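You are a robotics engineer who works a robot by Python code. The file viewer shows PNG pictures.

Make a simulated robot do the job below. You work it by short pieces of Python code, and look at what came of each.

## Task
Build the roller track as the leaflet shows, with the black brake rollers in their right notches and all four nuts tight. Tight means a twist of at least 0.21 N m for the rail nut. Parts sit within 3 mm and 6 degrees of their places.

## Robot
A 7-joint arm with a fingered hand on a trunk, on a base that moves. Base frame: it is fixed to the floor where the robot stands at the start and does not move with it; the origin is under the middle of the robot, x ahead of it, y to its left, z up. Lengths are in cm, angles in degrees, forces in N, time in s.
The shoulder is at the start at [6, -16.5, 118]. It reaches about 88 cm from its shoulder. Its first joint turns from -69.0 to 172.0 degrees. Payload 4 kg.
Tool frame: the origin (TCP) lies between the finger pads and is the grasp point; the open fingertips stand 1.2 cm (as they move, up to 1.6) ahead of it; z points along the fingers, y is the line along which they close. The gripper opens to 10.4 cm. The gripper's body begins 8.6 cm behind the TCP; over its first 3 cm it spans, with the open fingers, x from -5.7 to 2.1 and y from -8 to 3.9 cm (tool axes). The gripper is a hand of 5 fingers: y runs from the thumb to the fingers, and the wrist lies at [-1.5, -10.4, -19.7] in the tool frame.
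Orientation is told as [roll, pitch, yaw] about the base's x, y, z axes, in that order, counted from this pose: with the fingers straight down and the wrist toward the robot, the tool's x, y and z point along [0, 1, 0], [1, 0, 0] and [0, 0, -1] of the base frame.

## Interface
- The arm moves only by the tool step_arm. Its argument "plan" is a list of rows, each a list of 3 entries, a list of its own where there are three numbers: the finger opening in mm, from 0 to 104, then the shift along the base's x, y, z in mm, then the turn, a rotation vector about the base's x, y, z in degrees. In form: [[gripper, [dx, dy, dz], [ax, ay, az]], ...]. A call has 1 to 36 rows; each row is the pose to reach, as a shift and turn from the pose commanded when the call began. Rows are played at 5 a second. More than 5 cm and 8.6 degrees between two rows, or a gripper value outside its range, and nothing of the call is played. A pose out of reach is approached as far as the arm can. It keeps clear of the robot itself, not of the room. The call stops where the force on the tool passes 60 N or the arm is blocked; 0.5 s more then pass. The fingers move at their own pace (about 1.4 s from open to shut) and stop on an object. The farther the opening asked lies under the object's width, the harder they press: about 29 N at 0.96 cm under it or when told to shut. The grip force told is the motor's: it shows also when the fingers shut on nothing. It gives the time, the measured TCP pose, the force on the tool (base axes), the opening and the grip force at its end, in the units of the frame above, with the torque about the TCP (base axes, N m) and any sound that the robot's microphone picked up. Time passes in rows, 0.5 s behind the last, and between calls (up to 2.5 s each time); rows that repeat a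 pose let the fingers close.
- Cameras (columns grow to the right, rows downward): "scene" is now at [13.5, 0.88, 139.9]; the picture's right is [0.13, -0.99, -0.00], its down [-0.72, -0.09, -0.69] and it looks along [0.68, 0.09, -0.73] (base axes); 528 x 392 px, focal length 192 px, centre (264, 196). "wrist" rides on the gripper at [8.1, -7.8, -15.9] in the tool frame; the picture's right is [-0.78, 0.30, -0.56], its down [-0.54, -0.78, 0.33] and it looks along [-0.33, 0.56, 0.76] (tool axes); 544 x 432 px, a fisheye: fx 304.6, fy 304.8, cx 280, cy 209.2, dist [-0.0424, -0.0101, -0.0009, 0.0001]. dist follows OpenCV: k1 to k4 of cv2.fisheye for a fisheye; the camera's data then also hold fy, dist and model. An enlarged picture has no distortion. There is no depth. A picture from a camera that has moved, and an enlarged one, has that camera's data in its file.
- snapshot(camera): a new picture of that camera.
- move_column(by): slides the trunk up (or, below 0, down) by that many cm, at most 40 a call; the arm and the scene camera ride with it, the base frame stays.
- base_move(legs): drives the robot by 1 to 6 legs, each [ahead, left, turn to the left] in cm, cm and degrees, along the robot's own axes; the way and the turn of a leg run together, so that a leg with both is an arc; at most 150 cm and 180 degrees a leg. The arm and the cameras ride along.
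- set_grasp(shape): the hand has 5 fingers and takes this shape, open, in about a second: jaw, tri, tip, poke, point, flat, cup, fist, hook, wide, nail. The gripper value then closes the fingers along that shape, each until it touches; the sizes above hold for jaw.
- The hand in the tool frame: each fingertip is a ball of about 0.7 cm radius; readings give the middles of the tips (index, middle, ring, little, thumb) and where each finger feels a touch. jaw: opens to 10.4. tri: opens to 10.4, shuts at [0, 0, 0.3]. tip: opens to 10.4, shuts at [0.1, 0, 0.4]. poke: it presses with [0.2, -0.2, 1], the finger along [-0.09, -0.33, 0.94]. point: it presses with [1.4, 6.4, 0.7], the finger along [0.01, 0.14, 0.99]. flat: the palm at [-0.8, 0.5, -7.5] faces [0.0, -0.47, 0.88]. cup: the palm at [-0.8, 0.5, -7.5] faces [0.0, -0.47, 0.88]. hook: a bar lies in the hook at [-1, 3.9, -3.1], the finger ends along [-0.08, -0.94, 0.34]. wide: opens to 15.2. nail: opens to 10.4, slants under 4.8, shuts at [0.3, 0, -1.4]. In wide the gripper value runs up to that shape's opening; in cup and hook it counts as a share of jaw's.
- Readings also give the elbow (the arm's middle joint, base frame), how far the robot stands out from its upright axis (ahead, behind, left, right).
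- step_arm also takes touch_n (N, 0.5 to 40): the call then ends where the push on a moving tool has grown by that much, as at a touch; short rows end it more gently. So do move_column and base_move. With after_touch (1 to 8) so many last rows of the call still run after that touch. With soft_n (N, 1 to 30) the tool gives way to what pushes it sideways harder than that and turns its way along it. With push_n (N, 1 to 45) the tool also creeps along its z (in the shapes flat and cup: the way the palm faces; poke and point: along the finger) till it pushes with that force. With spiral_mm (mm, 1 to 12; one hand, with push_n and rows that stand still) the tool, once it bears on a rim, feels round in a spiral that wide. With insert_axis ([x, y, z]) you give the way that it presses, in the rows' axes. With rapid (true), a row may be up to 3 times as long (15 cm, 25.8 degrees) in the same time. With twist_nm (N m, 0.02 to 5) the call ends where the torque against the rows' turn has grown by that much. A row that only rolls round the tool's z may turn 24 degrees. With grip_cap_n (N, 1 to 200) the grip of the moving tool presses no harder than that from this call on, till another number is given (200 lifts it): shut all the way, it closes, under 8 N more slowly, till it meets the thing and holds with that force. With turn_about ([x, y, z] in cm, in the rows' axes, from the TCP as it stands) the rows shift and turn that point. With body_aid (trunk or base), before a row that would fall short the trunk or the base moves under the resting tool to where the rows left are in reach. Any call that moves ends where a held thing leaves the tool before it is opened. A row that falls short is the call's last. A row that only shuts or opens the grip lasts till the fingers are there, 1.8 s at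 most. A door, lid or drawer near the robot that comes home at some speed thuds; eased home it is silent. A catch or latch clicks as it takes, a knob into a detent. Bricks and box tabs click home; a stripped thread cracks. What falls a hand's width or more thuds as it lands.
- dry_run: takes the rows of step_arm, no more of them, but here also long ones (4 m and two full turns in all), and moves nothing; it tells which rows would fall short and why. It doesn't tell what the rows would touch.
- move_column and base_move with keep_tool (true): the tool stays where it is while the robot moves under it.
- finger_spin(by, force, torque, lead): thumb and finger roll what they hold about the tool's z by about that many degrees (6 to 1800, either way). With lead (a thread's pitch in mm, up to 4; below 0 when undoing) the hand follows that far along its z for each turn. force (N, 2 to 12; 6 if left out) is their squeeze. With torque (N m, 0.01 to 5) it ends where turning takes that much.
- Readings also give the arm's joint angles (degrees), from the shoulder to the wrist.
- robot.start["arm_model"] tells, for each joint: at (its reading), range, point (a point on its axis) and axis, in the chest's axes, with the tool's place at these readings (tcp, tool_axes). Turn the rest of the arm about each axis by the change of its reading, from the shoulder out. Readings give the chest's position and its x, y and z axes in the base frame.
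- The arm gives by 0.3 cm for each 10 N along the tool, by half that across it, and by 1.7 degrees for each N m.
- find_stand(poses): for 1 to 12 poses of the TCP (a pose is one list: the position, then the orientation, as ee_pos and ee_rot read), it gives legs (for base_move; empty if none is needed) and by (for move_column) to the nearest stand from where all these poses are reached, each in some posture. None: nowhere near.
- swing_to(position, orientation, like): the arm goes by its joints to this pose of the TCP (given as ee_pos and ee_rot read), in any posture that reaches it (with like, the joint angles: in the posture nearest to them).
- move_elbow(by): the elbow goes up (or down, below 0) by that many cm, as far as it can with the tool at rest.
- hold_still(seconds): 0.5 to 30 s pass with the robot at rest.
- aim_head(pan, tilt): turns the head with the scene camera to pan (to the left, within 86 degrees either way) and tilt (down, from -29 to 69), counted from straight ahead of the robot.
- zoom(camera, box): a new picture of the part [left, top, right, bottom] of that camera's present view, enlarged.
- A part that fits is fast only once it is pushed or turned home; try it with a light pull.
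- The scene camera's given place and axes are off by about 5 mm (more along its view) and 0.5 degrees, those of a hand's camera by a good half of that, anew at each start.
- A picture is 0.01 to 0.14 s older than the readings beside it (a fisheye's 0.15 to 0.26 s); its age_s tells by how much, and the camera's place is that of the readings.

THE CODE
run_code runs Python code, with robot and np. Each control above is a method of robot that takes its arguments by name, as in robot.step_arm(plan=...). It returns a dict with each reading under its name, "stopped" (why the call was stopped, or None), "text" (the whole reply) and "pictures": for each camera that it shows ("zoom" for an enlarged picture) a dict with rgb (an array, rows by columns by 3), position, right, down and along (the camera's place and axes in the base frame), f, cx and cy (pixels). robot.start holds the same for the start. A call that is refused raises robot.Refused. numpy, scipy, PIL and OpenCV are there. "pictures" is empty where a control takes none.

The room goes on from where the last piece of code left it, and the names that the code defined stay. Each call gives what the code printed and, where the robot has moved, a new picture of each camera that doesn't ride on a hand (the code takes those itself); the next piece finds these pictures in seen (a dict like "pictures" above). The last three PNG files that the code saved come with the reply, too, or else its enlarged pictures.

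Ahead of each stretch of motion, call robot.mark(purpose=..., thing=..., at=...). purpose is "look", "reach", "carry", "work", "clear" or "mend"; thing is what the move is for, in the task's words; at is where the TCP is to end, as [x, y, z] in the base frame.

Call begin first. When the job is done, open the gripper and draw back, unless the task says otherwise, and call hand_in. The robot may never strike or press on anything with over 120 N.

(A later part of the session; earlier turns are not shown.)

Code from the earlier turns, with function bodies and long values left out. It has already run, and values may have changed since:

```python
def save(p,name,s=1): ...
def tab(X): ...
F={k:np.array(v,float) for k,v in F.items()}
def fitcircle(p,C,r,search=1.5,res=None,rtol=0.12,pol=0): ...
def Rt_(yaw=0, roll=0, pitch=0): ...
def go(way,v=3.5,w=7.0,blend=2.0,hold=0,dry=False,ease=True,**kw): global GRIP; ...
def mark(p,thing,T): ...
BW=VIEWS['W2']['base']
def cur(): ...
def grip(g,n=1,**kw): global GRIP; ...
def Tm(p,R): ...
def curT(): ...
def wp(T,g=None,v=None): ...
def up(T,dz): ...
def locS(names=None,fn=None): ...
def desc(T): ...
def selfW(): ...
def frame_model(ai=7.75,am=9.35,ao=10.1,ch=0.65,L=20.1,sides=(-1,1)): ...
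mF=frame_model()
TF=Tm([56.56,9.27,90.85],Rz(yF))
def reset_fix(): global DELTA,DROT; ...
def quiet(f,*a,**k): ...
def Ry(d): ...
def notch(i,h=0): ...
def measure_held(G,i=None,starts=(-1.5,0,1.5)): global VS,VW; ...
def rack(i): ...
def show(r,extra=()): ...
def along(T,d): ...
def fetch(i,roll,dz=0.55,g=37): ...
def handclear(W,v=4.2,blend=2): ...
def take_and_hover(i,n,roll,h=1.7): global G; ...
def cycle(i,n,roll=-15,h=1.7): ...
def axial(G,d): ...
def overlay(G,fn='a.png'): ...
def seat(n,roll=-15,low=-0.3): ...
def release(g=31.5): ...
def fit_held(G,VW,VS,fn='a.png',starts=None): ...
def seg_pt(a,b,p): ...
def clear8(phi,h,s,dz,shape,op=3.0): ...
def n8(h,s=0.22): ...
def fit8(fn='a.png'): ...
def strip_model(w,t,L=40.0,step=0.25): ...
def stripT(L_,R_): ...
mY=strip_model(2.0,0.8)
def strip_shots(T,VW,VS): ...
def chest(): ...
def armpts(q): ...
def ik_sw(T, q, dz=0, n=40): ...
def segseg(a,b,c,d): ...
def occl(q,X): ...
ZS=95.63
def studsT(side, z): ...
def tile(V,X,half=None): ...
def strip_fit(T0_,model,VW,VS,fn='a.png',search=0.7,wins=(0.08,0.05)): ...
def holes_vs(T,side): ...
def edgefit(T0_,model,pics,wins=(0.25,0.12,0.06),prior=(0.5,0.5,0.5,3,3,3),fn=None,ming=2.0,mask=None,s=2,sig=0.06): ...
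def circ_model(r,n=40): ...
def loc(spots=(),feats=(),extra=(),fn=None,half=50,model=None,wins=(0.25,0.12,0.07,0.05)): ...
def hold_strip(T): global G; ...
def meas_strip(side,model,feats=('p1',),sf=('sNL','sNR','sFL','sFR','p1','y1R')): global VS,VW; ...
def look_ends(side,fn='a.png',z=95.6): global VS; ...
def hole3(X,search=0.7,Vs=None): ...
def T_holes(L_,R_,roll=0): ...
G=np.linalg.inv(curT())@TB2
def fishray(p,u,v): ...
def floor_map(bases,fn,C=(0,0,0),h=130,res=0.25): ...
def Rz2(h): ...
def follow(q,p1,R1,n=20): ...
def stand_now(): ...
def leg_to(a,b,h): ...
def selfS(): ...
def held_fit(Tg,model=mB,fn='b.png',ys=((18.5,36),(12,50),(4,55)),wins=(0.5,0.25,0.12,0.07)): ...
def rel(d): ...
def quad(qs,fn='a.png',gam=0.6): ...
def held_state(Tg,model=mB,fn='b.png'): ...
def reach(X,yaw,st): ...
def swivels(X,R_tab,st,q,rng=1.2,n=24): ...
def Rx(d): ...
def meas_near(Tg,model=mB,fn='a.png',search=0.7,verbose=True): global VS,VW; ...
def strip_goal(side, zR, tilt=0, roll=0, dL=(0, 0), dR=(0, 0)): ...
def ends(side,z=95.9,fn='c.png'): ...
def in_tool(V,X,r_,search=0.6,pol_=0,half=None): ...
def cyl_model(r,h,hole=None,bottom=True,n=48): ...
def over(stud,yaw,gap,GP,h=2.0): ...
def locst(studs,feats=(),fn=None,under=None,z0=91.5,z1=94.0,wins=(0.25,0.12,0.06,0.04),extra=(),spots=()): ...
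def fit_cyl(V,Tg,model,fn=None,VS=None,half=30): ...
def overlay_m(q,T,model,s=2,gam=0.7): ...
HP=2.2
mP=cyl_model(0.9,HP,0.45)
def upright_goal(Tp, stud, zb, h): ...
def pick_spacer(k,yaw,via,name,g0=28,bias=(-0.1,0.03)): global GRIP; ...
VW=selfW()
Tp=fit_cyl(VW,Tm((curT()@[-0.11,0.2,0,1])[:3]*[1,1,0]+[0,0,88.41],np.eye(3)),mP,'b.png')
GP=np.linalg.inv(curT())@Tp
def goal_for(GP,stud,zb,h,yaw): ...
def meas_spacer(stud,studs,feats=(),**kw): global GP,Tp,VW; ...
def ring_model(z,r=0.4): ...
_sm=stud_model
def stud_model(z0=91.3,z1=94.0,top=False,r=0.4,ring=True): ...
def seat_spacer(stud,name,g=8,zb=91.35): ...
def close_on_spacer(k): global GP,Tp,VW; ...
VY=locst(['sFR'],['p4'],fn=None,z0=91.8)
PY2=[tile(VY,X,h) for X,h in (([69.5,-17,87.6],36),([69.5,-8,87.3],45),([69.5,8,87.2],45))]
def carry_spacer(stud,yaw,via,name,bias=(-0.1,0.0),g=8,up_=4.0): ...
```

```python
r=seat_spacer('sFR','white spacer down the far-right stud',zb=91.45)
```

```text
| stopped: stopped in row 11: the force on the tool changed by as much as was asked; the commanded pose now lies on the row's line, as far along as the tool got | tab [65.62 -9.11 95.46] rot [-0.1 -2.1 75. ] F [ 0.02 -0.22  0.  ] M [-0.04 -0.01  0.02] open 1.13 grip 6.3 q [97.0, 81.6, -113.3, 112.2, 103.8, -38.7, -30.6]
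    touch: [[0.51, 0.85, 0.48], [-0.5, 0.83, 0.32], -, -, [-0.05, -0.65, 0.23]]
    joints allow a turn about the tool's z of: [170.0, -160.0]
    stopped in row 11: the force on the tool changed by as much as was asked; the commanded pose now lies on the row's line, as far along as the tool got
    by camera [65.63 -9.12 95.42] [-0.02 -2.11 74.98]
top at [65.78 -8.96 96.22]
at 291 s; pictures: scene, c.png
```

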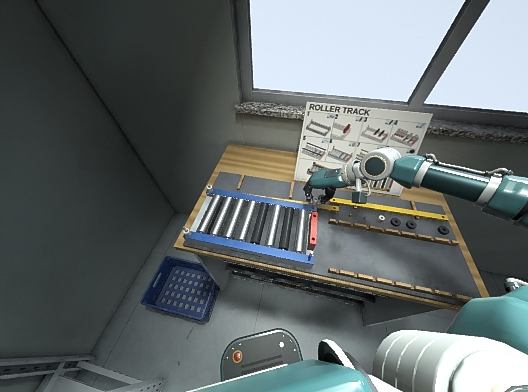

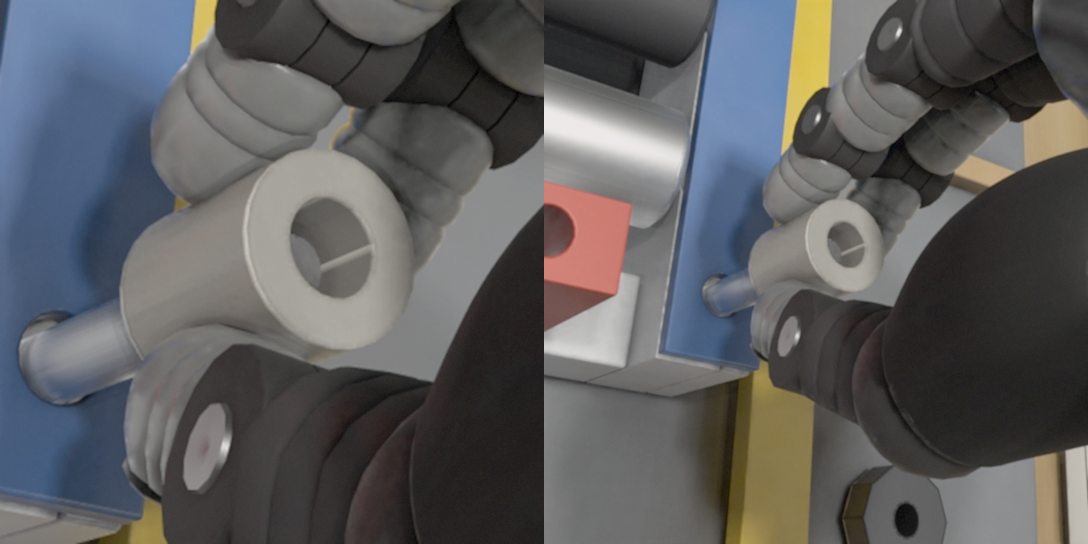

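```python
p0,Rc=cur();pe=p0+[0.0,-0.15,0];pe[2]=91.45+HP-0.77
mark('work','white spacer down the far-right stud',pe)
r=go([(p0+[0,-0.12,-0.3],None,8,0.3),(pe,None,8,0.5)],blend=1.2,touch_n=6)
V=selfW();X=(curT()@GP)[:3,3];quad([tile(V,X+[0,0,-1],36),tile(V,X+[0,0,-1],80)],'c.png');print('top at',X)
```

```text
| stopped: None | tab [65.71 -9.34 92.97] rot [-0.1 -2.1 75.1] F [0.55 3.01 0.2 ] M [ 0.01 -0.03 -0.03] open 1.2 grip 8.3 q [93.7, 80.8, -114.3, 110.8, 104.0, -34.9, -33.0]
    touch: [[0.52, 0.85, 0.32], [-0.48, 0.87, 0.33], -, -, [0.04, -0.61, 0.26]]
    joints allow a turn about the tool's z of: [10.0, -160.0]
    by camera [65.66 -9.22 92.79] [-0.05 -2.09 75.08]
top at [65.84 -9.13 93.66]
at 293 s; pictures: scene, c.png
```

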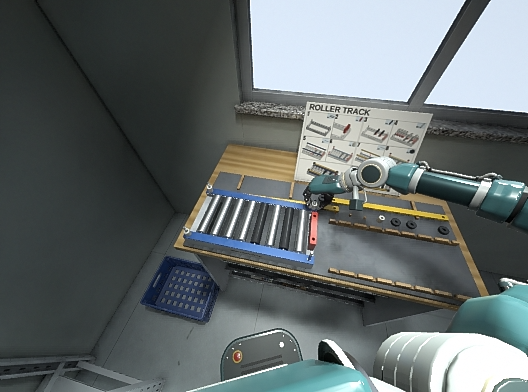

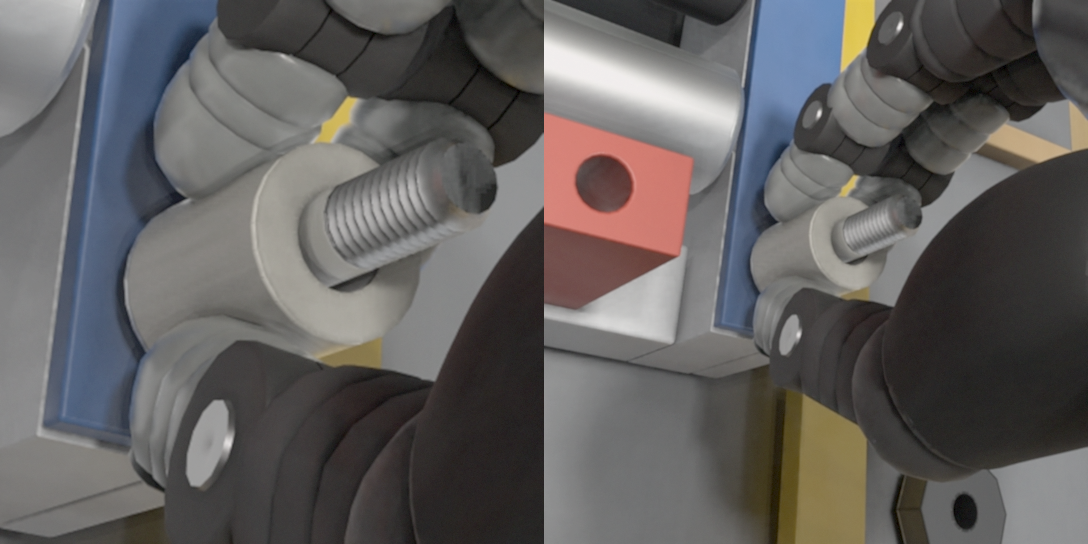

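```python
r=pick_spacer('p4',62,[([67.5,-24,97.0],Rt_(65),30)],'white spacer (fourth)',g0=26,bias=(-0.05,0.0))
ok=close_on_spacer('p4');save(BW,'w.png',2)
Te=goal_for(GP,'sNR',ZS+0.5,HP,98);p0,_=cur()
go([(p0+[0,0,4],None,8),([62,-27,97],Rt_(72),8),wp(up(Te,1.2),8),wp(up(Te,-5),8)],dry=True)
```

```text
| stopped: None | tab [ 68.63 -33.13  87.86] rot [ 0.3  0.  62. ] F [-0.28  0.11 -1.  ] M [ 0.    0.   -0.03] open 3.11 grip 0.1 q [92.2, 96.6, -119.4, 87.7, 131.0, -42.8, -71.7]
    joints allow a turn about the tool's z of: [20.0, -130.0]
    by camera [ 68.85 -33.16  87.9 ] [ 0.21 -0.31 62.04]
[ 68.81 -33.09   0.89   0.99] [-0.03  0.09 -0.53]
| stopped: None | tab [ 68.62 -33.17  87.88] rot [ 0.3 -0.2 62. ] F [-0.06  0.13 -0.2 ] M [0.01 0.03 0.  ] open 1.61 grip 20.4 q [92.2, 96.6, -119.4, 87.7, 131.0, -42.8, -71.7]
    mean force: [0.07, -0.06, 0.13]
    fingertips: [[0.78, 1.43, 0.34], [-0.94, 1.23, 0.36], [-2.51, -0.7, -5.88], [-3.65, -0.84, -6.46], [0.08, -0.96, 0.15]]
    touch: [[0.5, 1.0, 0.27], [-0.53, 1.02, 0.28], -, -, [0.1, -0.48, 0.06]]
    joints allow a turn about the tool's z of: [20.0, -130.0]
    by camera [ 68.83 -33.19  87.91] [ 0.2  -0.3  62.01]
edgefit x [ 0.05  0.2   0.06 -3.57  1.75 -0.  ] sd [0.05 0.02 0.07 0.77 0.78 0.01] inl 112 / 115
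[ 68.97 -32.85  88.47  -3.57   1.75  -0.05] [-0.06  0.41 -0.57]
15 every row is in reach
fingertips at the last pose, as now bent (base frame): [[46.6, 9.5, 92.5], [48.1, 10.2, 92.5], [50.7, 8.9, 98.5], [51.8, 9.3, 99.2], [48.4, 7.7, 92.5]]
at 299 s; pictures: scene, b.png, w.png
```

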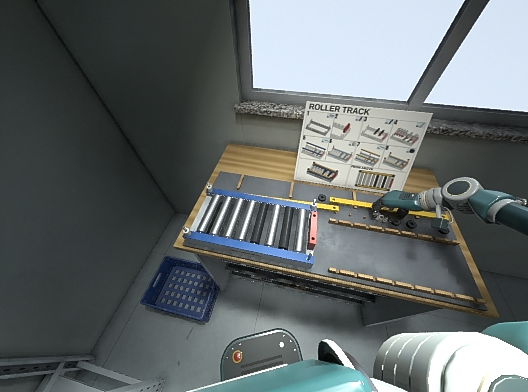

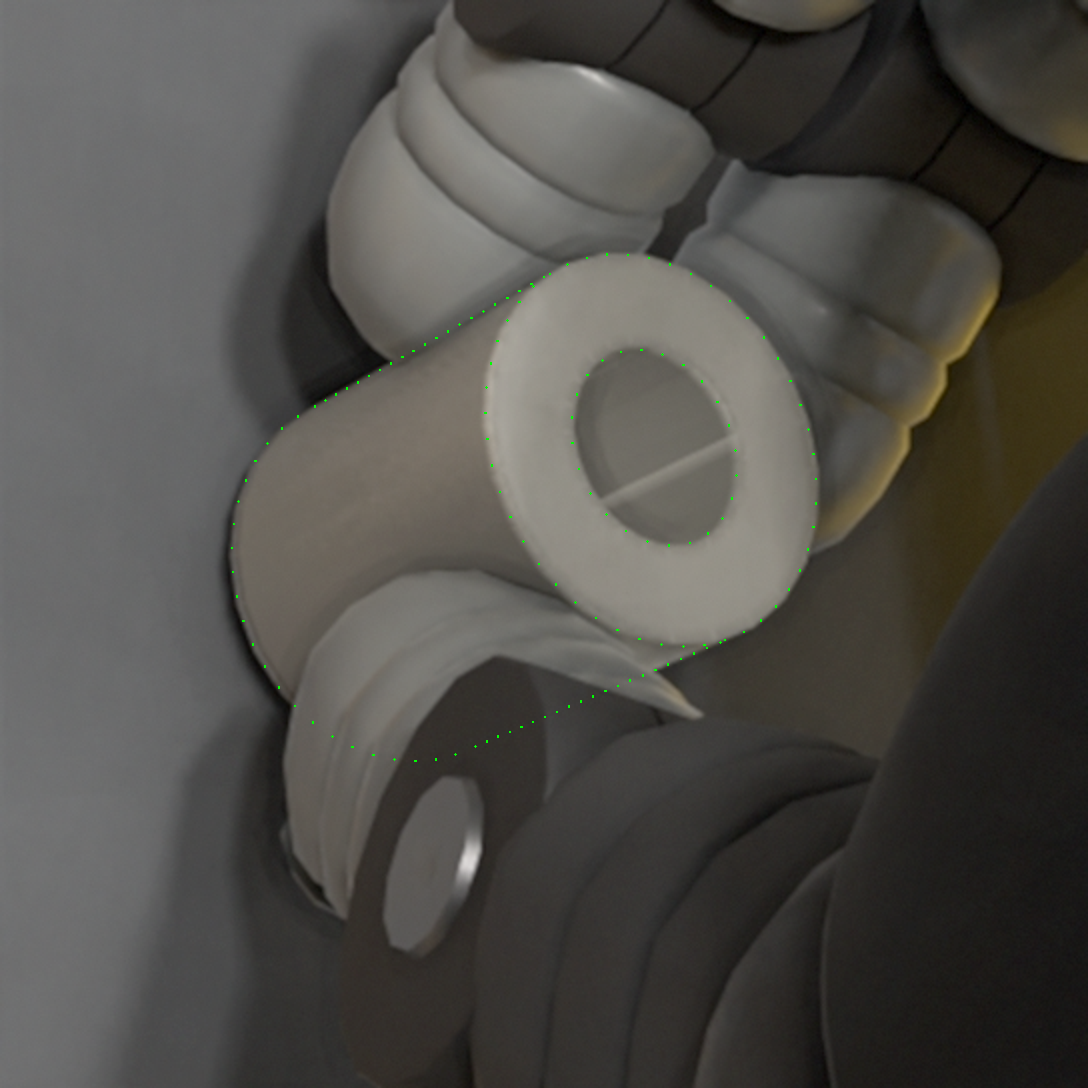

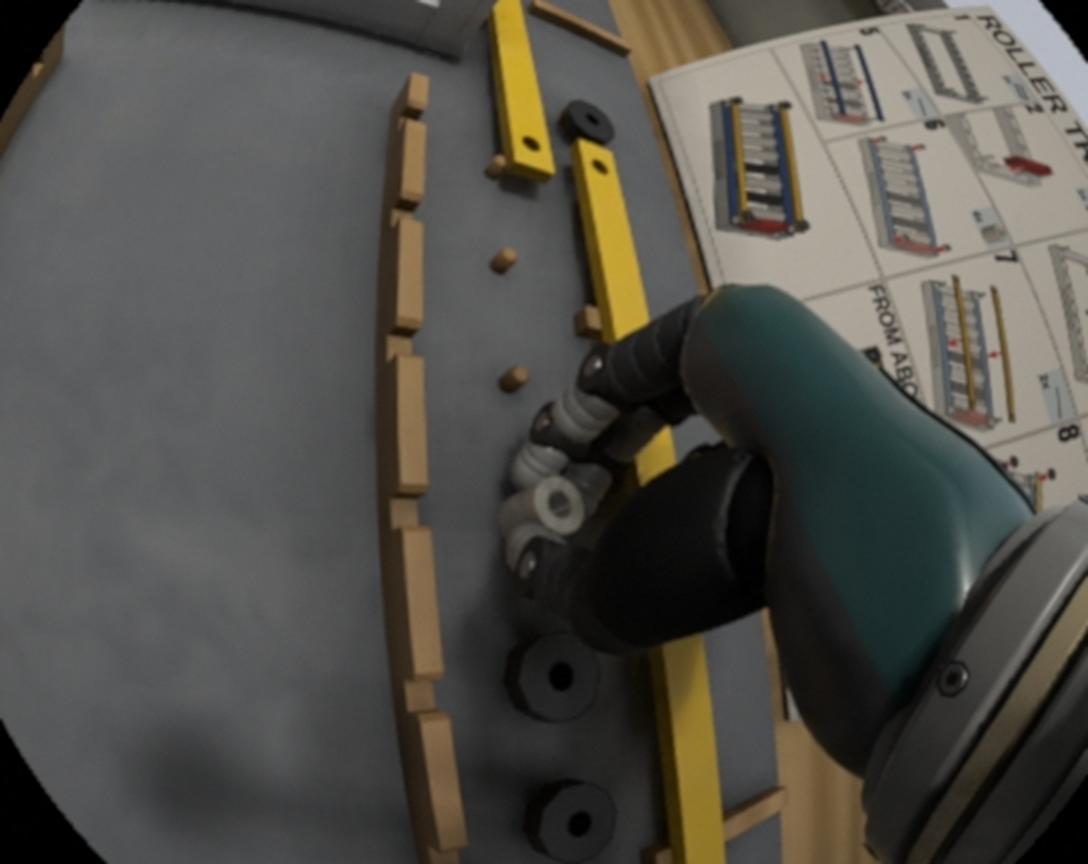

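```python
r=carry_spacer('sNR',98,[(np.array([63,-28,97.0]),Rt_(70),8)],'white spacer to the near-right stud',bias=(-0.05,0.05))
save(BW,'w.png',2)
meas_spacer('sNR',[],[],z0=91.8,z1=94)
VS=locS(['sFR','sFL','sNL','y1R']);save(tile(VS,F['sNR']+[0,0,0.5],14),'c.png',1)
```

```text
| stopped: None | tab [47.81 -9.74 97.65] rot [ 0.2 -4.3 98.1] F [-0.28 -0.43  0.4 ] M [ 0.03 -0.03  0.05] open 1.19 grip 11.4 q [92.5, 98.3, -108.3, 138.7, 106.2, -47.1, -45.5]
    mean force: [-0.14, -0.01, -0.12]
    touch: [[0.5, 0.77, 0.32], [-0.57, 0.83, 0.26], -, -, [0.02, -0.55, 0.23]]
    joints allow a turn about the tool's z of: [10.0, -190.0]
    by camera [47.74 -9.67 97.77] [ 0.19 -4.26 98.23]
edgefit x [ 0.09  0.01  0.01  0.   -0.01 -0.  ] sd [0.03 0.04 0.07 0.12 0.12 0.12] inl 67 / 68
hand shift [-0.09 -0.01 -0.01] rot [ 0.01  0.02 -0.06] tcp [47.69 -9.72 97.7 ]
edgefit x [-0.07 -0.21 -0.05  2.92 -0.75  0.  ] sd [0.05 0.02 0.07 0.69 0.78 0.01] inl 104 / 112
[47.77 -9.56 98.24  2.88 -0.93 36.13] top in tool [-0.1   0.19 -0.53] bottom vs stud [-0.05 -0.13  0.42]
scene fix [ 0.01  0.02  0.01 -0.01  0.01 -0.01] {'sFR': 0.01, 'sFL': 0.01, 'sNL': 0.01, 'y1R': 0.0}
at 303 s; pictures: scene, a.png, b.png, c.png
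```

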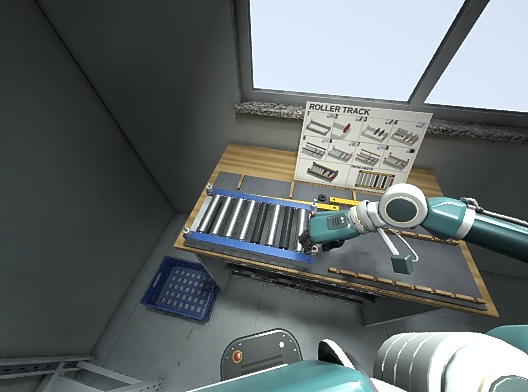

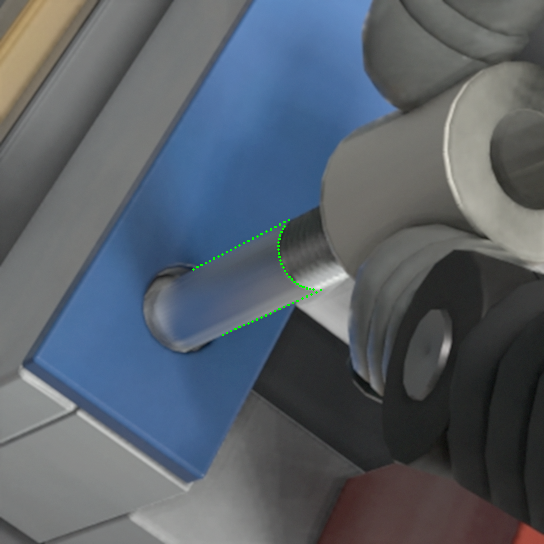

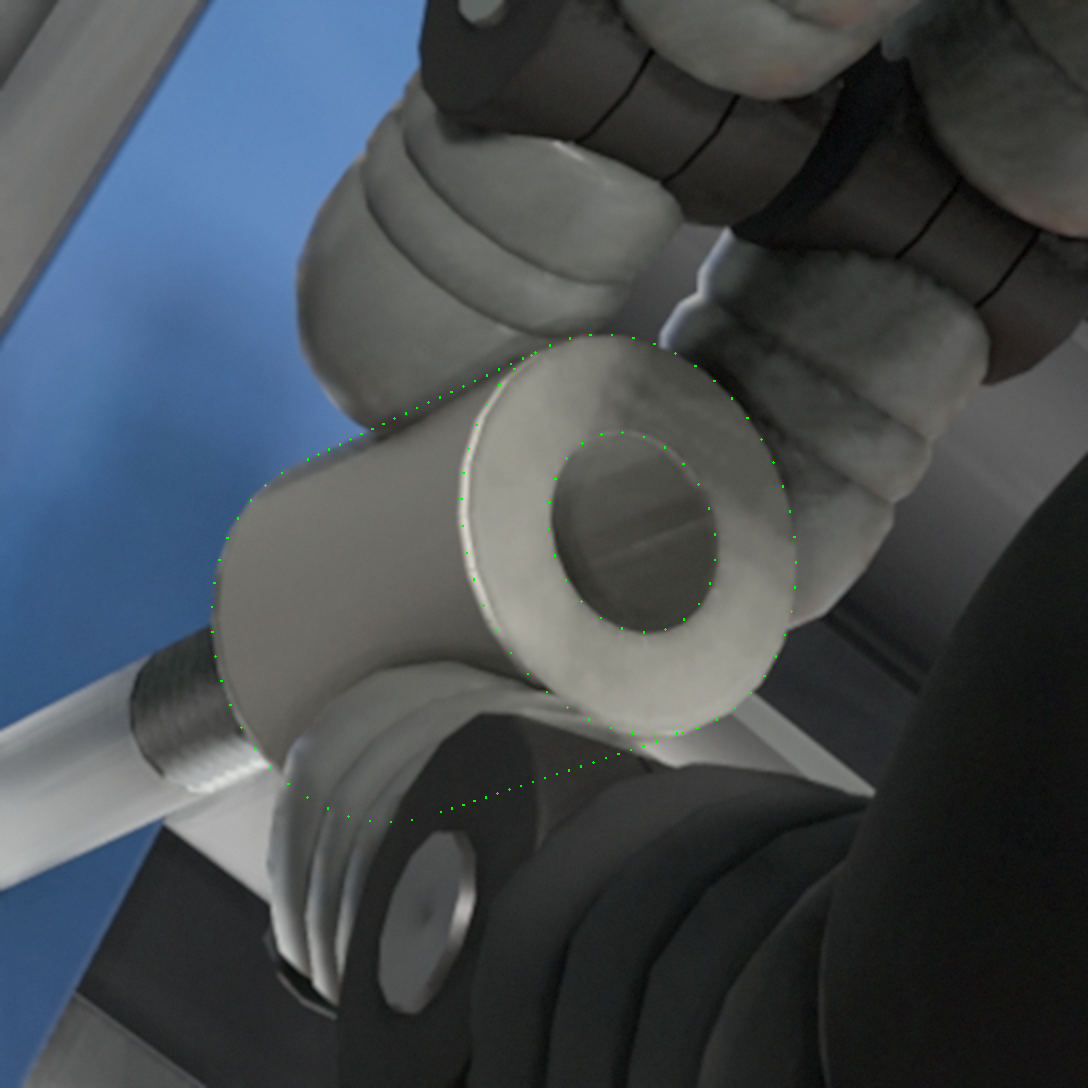

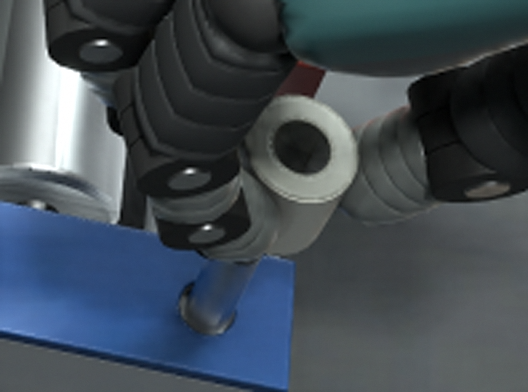

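```python
def seat_spacer(stud,name,g=8,zb=91.35,tn=6):
    Ta=upright_goal(Tp,stud,ZS+0.2,HP);Tb=upright_goal(Tp,stud,ZS-0.5,HP);Tc=upright_goal(Tp,stud,zb,HP)
    mark('work',name,Tc[:3,3])
    r=go([wp(Ta,g,0.15),wp(Tb,g,0.25),wp(Tc,g,0.5)],w=1.2,blend=1.2,touch_n=tn)
    V=selfW();X=(curT()@GP)[:3,3];quad([tile(V,X+[0,0,-1],36),tile(V,X+[0,0,-1],80)],'c.png');print('top at',X)
    return r
r=seat_spacer('sNR','white spacer down the near-right stud',zb=91.45)
```

```text
| stopped: None | tab [47.68 -9.49 93.04] rot [-0.3 -1.4 98. ] F [-0.58  0.98 -0.6 ] M [ 0.01 -0.05  0.01] open 1.25 grip 14.9 q [86.5, 93.6, -112.1, 136.9, 96.4, -40.4, -42.3]
    touch: [[0.69, 0.96, 0.28], [-0.45, 0.93, 0.38], -, -, [0.02, -0.61, 0.21]]
    joints allow a turn about the tool's z of: [20.0, -200.0]
    by camera [47.81 -9.45 93.12] [-0.28 -1.44 98.01]
top at [47.81 -9.29 93.62]
at 306 s; pictures: scene, c.png
```

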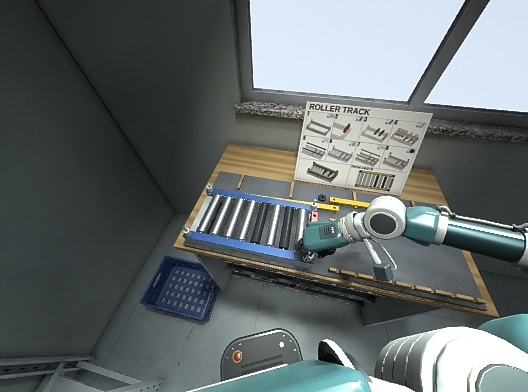

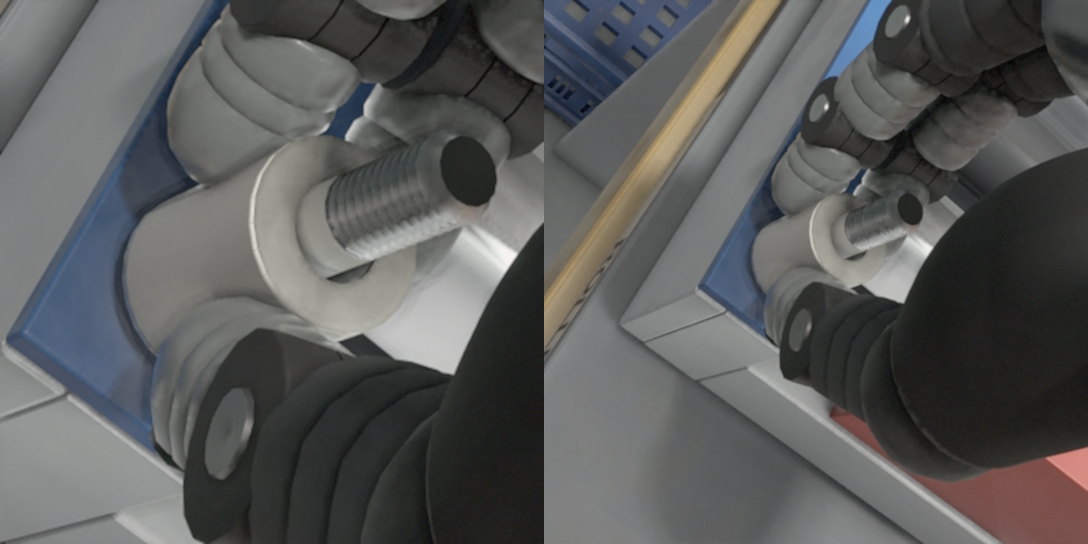

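```python
TY=stripT(F['y2L'],F['y2R']);print(desc(TY));yy=desc(TY)[5]
p0,_=cur();mark('clear','let go of the spacer',np.r_[p0[:2],98]);robot.step_arm(plan=[[26,[0,0,0],[0,0,0]]]);GRIP=26
pe=TY[:3,3]+[0,0,2.8];mark('reach','yellow rail on the battens',pe-[0,0,3])
way=[(np.r_[p0[:2],98.3],None,26,2.5),([60,-24,98.3],Rt_(55),30),(pe+[-2,1.5,3.5],Rt_(8),30),(pe,Rt_(yy),30,2.0)]
r=go(way,v=3.6,w=8,blend=2,hold=2);print(tab(r['elbow']))
VW=locst(['sFR'],['n1'],fn=None,z0=93.6,z1=94.1);save(BW,'w.png',2)
VS=locS(['sFR','sFL','sNL','sNR','y1R'])
for V,k in((VW,'y2L'),(VS,'y2L'),(VS,'y2R')):
    q=tile(V,F[k])
    if q is not None:print(k,fitcircle(q,F[k],0.5,0.8,pol=1))
pics=[q for q in [tile(VW,(TY@[0,y,0,1])[:3],h) for y,h in((18,36),(11,50),(3,55),(-8,45))]+[tile(VS,(TY@[0,y,0,1])[:3]) for y in(14,-16)] if q is not None]
TY=edgefit(TY,mY,pics,wins=(0.25,0.12,0.06),prior=(0.2,0.2,0.05,0.05,0.1,0.4),fn='a.png',s=1);print(desc(TY),cur()[0])
```

```text
[ 73.92 -35.54  87.98   0.     0.     0.92]
| stopped: None | tab [ 73.99 -35.45  90.76] rot [-0.1  0.5  1. ] F [-0.93  0.37  0.3 ] M [ 0.02  0.03 -0.02] open 3.08 grip 0.0 q [94.7, 98.0, -117.0, 100.1, 58.8, -37.6, 43.2]
    mean force: [-0.17, -0.33, -0.26]
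    joints allow a turn about the tool's z of: [160.0, -10.0]
    by camera [ 73.99 -35.48  90.7 ] [-0.08  0.46  1.03]
[ 36.17 -48.7  122.75]
edgefit x [-0.08 -0.05  0.01 -0.    0.01  0.  ] sd [0.02 0.05 0.07 0.12 0.12 0.12] inl 31 / 34
hand shift [ 0.08  0.05 -0.01] rot [-0.01  0.01 -0.01] tcp [ 74.06 -35.41  90.72]
scene fix [ 0.04  0.    0.01 -0.01  0.02 -0.  ] {'sFR': 0.01, 'sFL': 0.01, 'sNL': 0.0, 'sNR': 0.0, 'y1R': 0.01}
y2L [ 73.63 -17.01   0.49   1.  ]
y2L [ 73.63 -17.05   0.48   1.  ]
y2R [ 74.21 -54.02   0.48   0.96]
edgefit x [ 0.    0.02  0.01 -0.    0.03 -0.03] sd [0.01 0.01 0.01 0.04 0.1  0.03] inl 803 / 939
[ 73.92 -35.52  87.99  -0.     0.03   0.89] [ 74.06 -35.41  90.72]
at 312 s; pictures: scene, w.png, a.png
```

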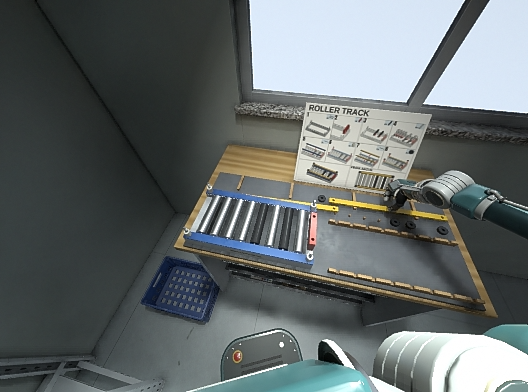

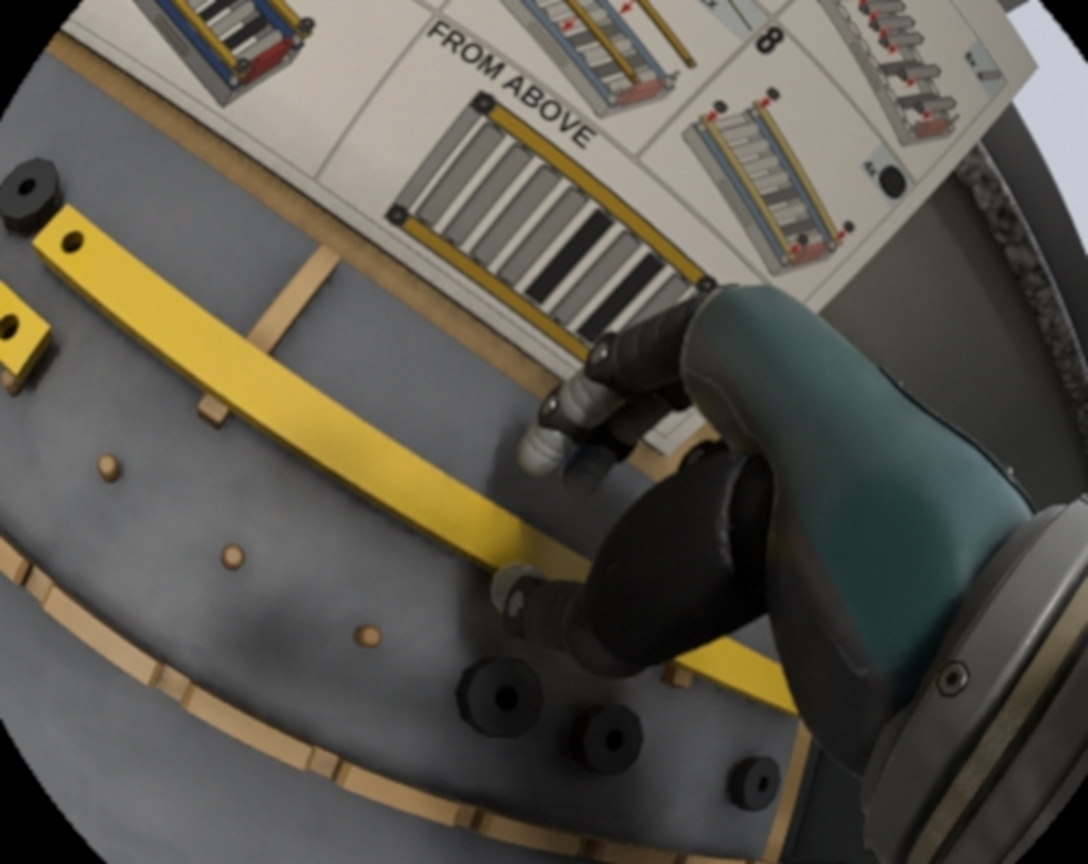

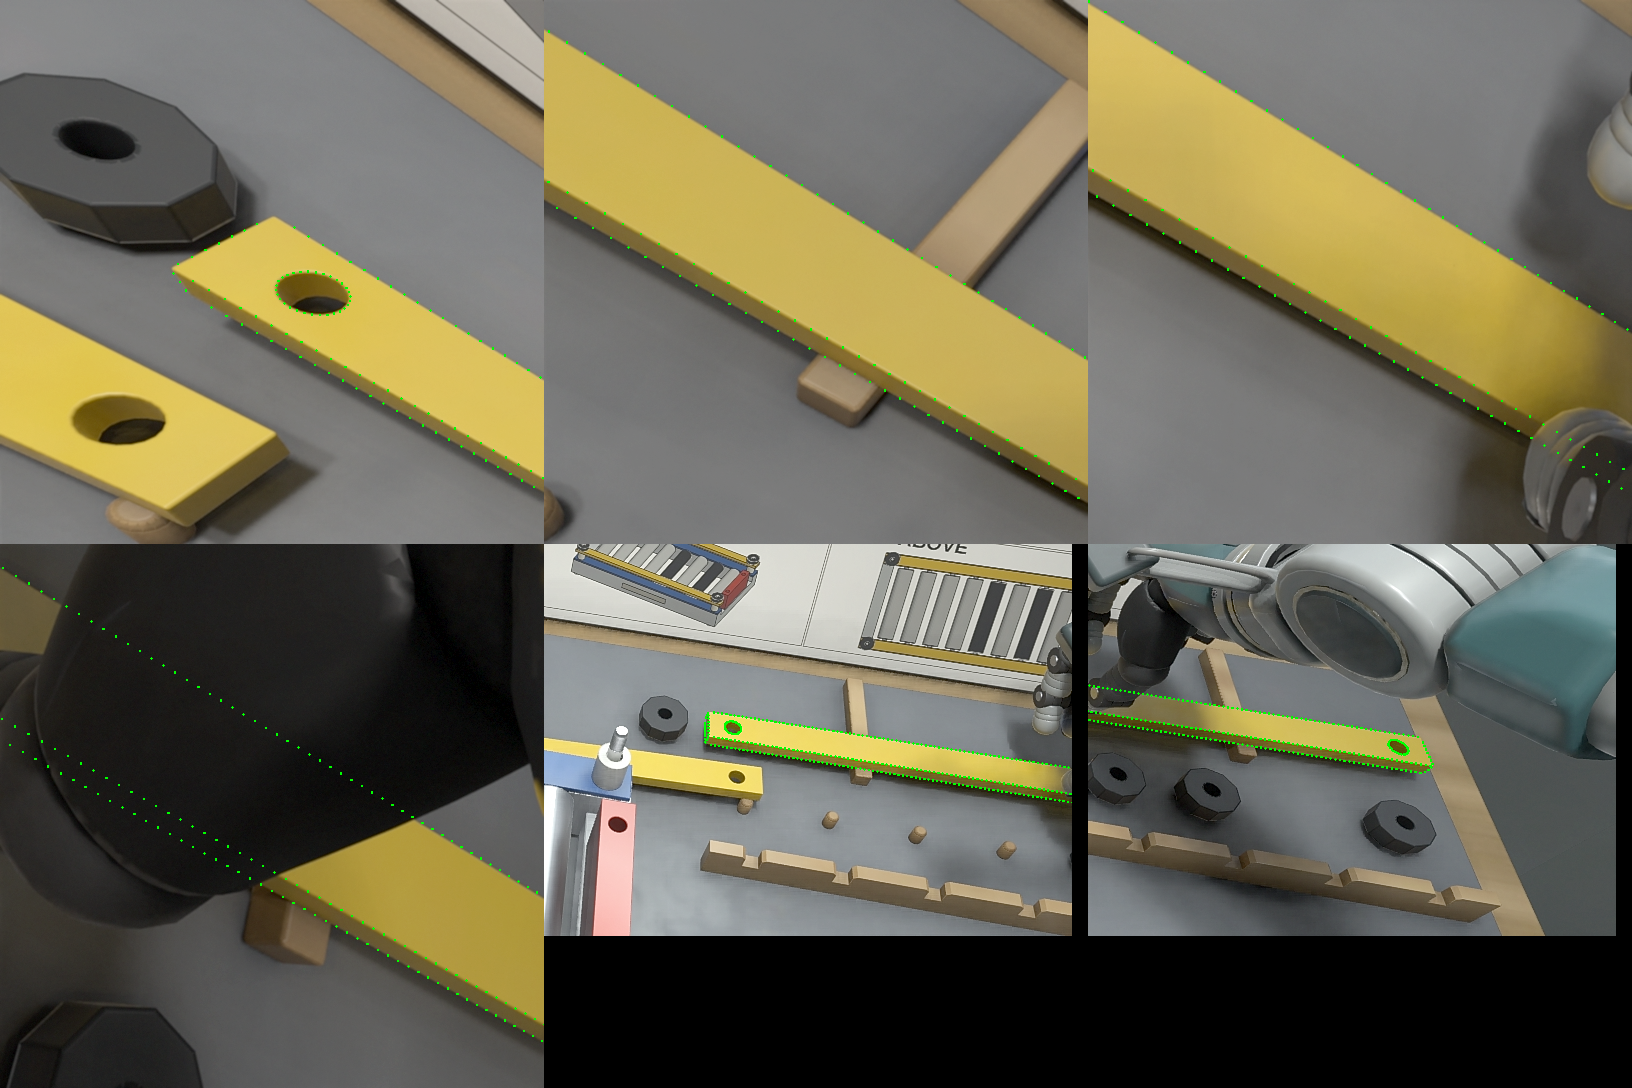

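```python
yy=desc(TY)[5];gp=np.r_[TY[:2,3]+[0.05,0],87.78]
mark('reach','yellow rail on the battens',gp)
r=go([(gp,Rt_(yy),29)],v=1.2,blend=1.5)
r=grip(11,2);hold_strip(TY)
p0,_=cur();mark('carry','yellow rail to the near studs',[47.6,9.2,97])
r=go([(p0+[0,0,2.2],None,11)],v=1.0,blend=1.5,hold=3);print(r['fingertips'])
VW=selfW();VS=locS(['sFR','sFL','sNL','sNR','y1R']);T1,T2=strip_fit(curT()@G,mY,VW,VS);hold_strip(T2)
```

```text
| stopped: None | tab [ 73.92 -35.65  87.77] rot [0.  0.  1.3] F [ 0.15  0.37 -0.1 ] M [0.01 0.03 0.01] open 3.08 grip 0.1 q [91.4, 96.3, -118.8, 98.5, 55.0, -32.7, 48.1]
    joints allow a turn about the tool's z of: [160.0, -10.0]
    by camera [ 73.89 -35.61  87.78] [0.01 0.02 1.11]
| stopped: None | tab [ 73.92 -35.67  87.79] rot [ 0.  -0.1  1.2] F [0.39 0.17 0.6 ] M [-0.02 -0.02 -0.01] open 1.58 grip 18.5 q [91.4, 96.4, -118.8, 98.6, 54.9, -32.7, 48.2]
    mean force: [0.07, -0.2, -0.07]
    fingertips: [[0.85, 1.51, 0.41], [-0.87, 1.5, 0.29], [-2.48, -0.73, -6.28], [-3.54, -0.83, -6.77], [-0.01, -1.34, 0.14]]
    touch: [[0.85, 1.21, 0.3], [-0.94, 1.02, 0.27], -, -, [-0.01, -0.89, 0.21]]
    joints allow a turn about the tool's z of: [160.0, -10.0]
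    by camera [ 73.91 -35.63  87.79] [-0.01 -0.02  1.1 ]
in hand [ 0.13  0.01 -0.19] [-0.    0.09 -0.26]
| stopped: None | tab [ 73.97 -35.69  89.97] rot [0.  0.  0.7] F [-0.04 -0.63 -0.2 ] M [0.02 0.01 0.02] open 1.67 grip 17.1 q [92.1, 98.0, -115.6, 100.1, 57.6, -36.4, 45.0]
    mean force: [-0.38, 0.11, -0.95]
    touch: [[0.84, 0.99, 0.36], [-0.91, 0.95, 0.3], -, -, [0.08, -1.01, 0.28]]
    joints allow a turn about the tool's z of: [160.0, -10.0]
    by camera [ 73.86 -35.68  89.93] [0.1  0.04 0.71]
[[0.85, 1.51, 0.41], [-0.92, 1.52, 0.46], [-2.56, -0.48, -6.55], [-3.69, -0.49, -6.97], [0.01, -1.5, 0.25]]
scene fix [ 0.02  0.01  0.02 -0.01  0.01 -0.  ] {'sFR': 0.01, 'sFL': 0.01, 'sNL': 0.01, 'sNR': 0.01, 'y1R': 0.01}
wrist 18.5 [ 74.22 -16.96   0.5    1.  ]
scene 18.5 [ 74.48 -17.19   0.48   0.99]
scene -18.5 [ 73.51 -53.66   0.47   0.75]
by holes [ 74.03 -35.61  90.05   1.22   0.12  -0.34] res 2.53
edgefit x [ 0.01  0.02  0.03  0.13  1.86 -0.03] sd [0.02 0.01 0.02 0.06 0.36 0.05] inl 326 / 480
by edges [ 74.04 -35.6   90.08   1.35   1.98  -0.33]
in hand [ 0.08  0.13 -0.13] [ 1.3   1.96 -1.04]
at 316 s; pictures: scene, a.png
```

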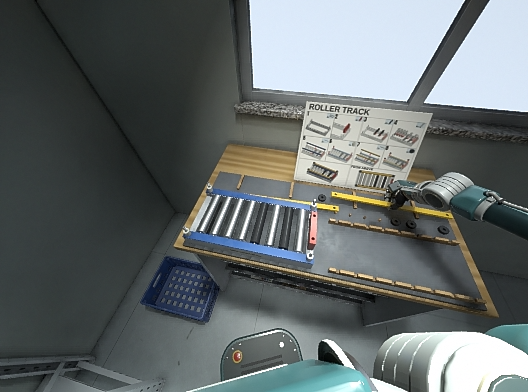

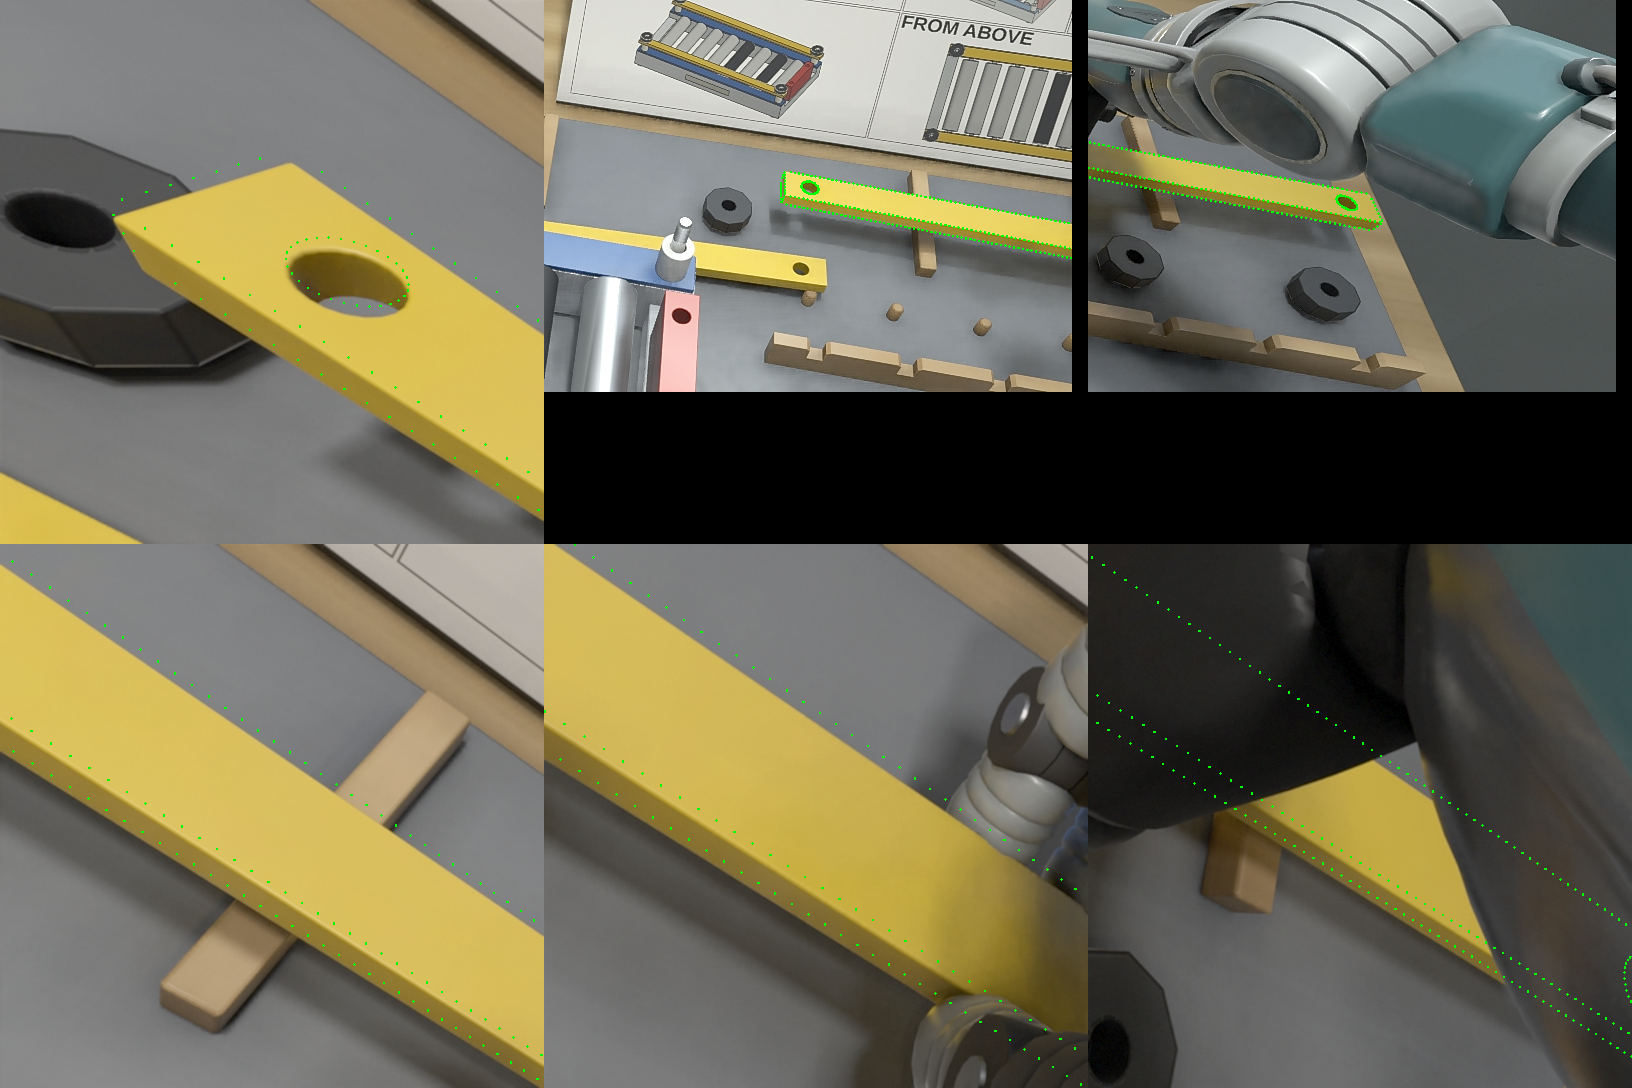

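```python
G[:3,3]=[0.08,0.02,-0.13]
Tt=strip_goal('N',ZS+0.8+0.55,0.5,0)@np.linalg.inv(G);Tt[0,3]-=0.2;p0,_=cur();pe,Re,_=wp(Tt)
mark('carry','yellow rail to the near studs',pe)
way=[(p0+[0,1,6],None,11,2.5),([71,-22,99.3],None,11),([63,6,99.3],Re,11),(pe+[2.5,0,1.6],Re,11),(pe,Re,11,1.0)]
go(way,dry=True)
r=go(way,v=3.2,blend=3,hold=3);print(r['fingertips'],tab(r['elbow']));save(BW,'w.png',2)
mSp=cyl_model(0.9,HP,None,False)
def meas_rail(side,Tg,fn='a.png',search=0.7):
    global VW,VS
    o='F' if side=='N' else 'N'
    VW=locst(['s'+o+'L'] if side=='N' else [],[],fn='b.png',z0=94.4,z1=95.3,extra=[(frame_model(sides=(-1,)) if side=='N' else mF,TF)][:0]+[(stud_model(93.6,94.1,False),Tm(F['s'+side+'L'],np.eye(3)))],spots=[(F['s'+side+'L']-[0,0,2],None)])
    VS=locS([k for k in ('sNL','sNR','sFL','sFR','y1R') if k[:2]!='s'+side])
    T1,T2=strip_fit(Tg,mY,VW,VS,fn=fn,search=search);holes_vs(T1,side);holes_vs(T2,side);return T1,T2
T1,T2=meas_rail('N',curT()@G)
```

```text
24 every row is in reach
fingertips at the last pose, as now bent (base frame): [[41.7, 27.3, 96.8], [42.3, 25.8, 96.8], [40.9, 23.5, 103.6], [41.3, 22.4, 104.2], [39.2, 25.4, 96.9]]
| stopped: None | tab [47.3   9.14 97.09] rot [-0.6 -2.2  2. ] F [-0.3 -0.2 -0.4] M [ 0.02 -0.01  0.01] open 1.62 grip 16.5 q [98.2, 20.4, -113.2, 137.7, 55.8, -102.0, 141.5]
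    mean force: [-0.24, -0.22, -0.35]
    touch: [[0.92, 1.07, 0.45], [-0.77, 1.03, 0.32], -, -, [0.02, -1.02, 0.19]]
    joints allow a turn about the tool's z of: [40.0, -90.0]
    by camera [47.34  9.27 97.02] [-0.51 -2.13  2.01]
[[0.96, 1.34, 0.4], [-0.71, 1.33, 0.27], [-2.56, -0.48, -6.55], [-3.69, -0.49, -6.97], [-0.05, -1.51, 0.22]] [ 58.72 -12.64 127.59]
edgefit x [-0.04  0.07 -0.03 -0.02  0.03  0.03] sd [0.08 0.05 0.06 0.11 0.11 0.1 ] inl 49 / 65
hand shift [ 0.04 -0.07  0.03] rot [ 0.   -0.07 -0.03] tcp [47.36  9.13 97.09]
scene fix [ 0.01  0.01  0.    0.    0.   -0.01] {'sFL': 0.0, 'sFR': 0.0, 'y1R': 0.0}
wrist 18.5 [46.55 27.3   0.47  1.  ]
scene 18.5 [46.93 28.48  0.5   0.33]
scene -18.5 [48.31 -9.3   0.49  0.96]
by holes [47.47  9.28 97.15 -1.01 -0.21  1.84] res 0.15
edgefit x [-0.01  0.01 -0.03  0.02 -0.19  0.04] sd [0.02 0.02 0.03 0.13 0.73 0.07] inl 279 / 459
by edges [47.46  9.29 97.12 -0.99 -0.4   1.88]
  hole L [-0.54  0.08  1.19]
  hole R [0.28 0.11 1.85]
  hole L [-0.57  0.09  1.17]
  hole R [0.28 0.12 1.82]
at 322 s; pictures: scene, w.png, b.png, a.png
```

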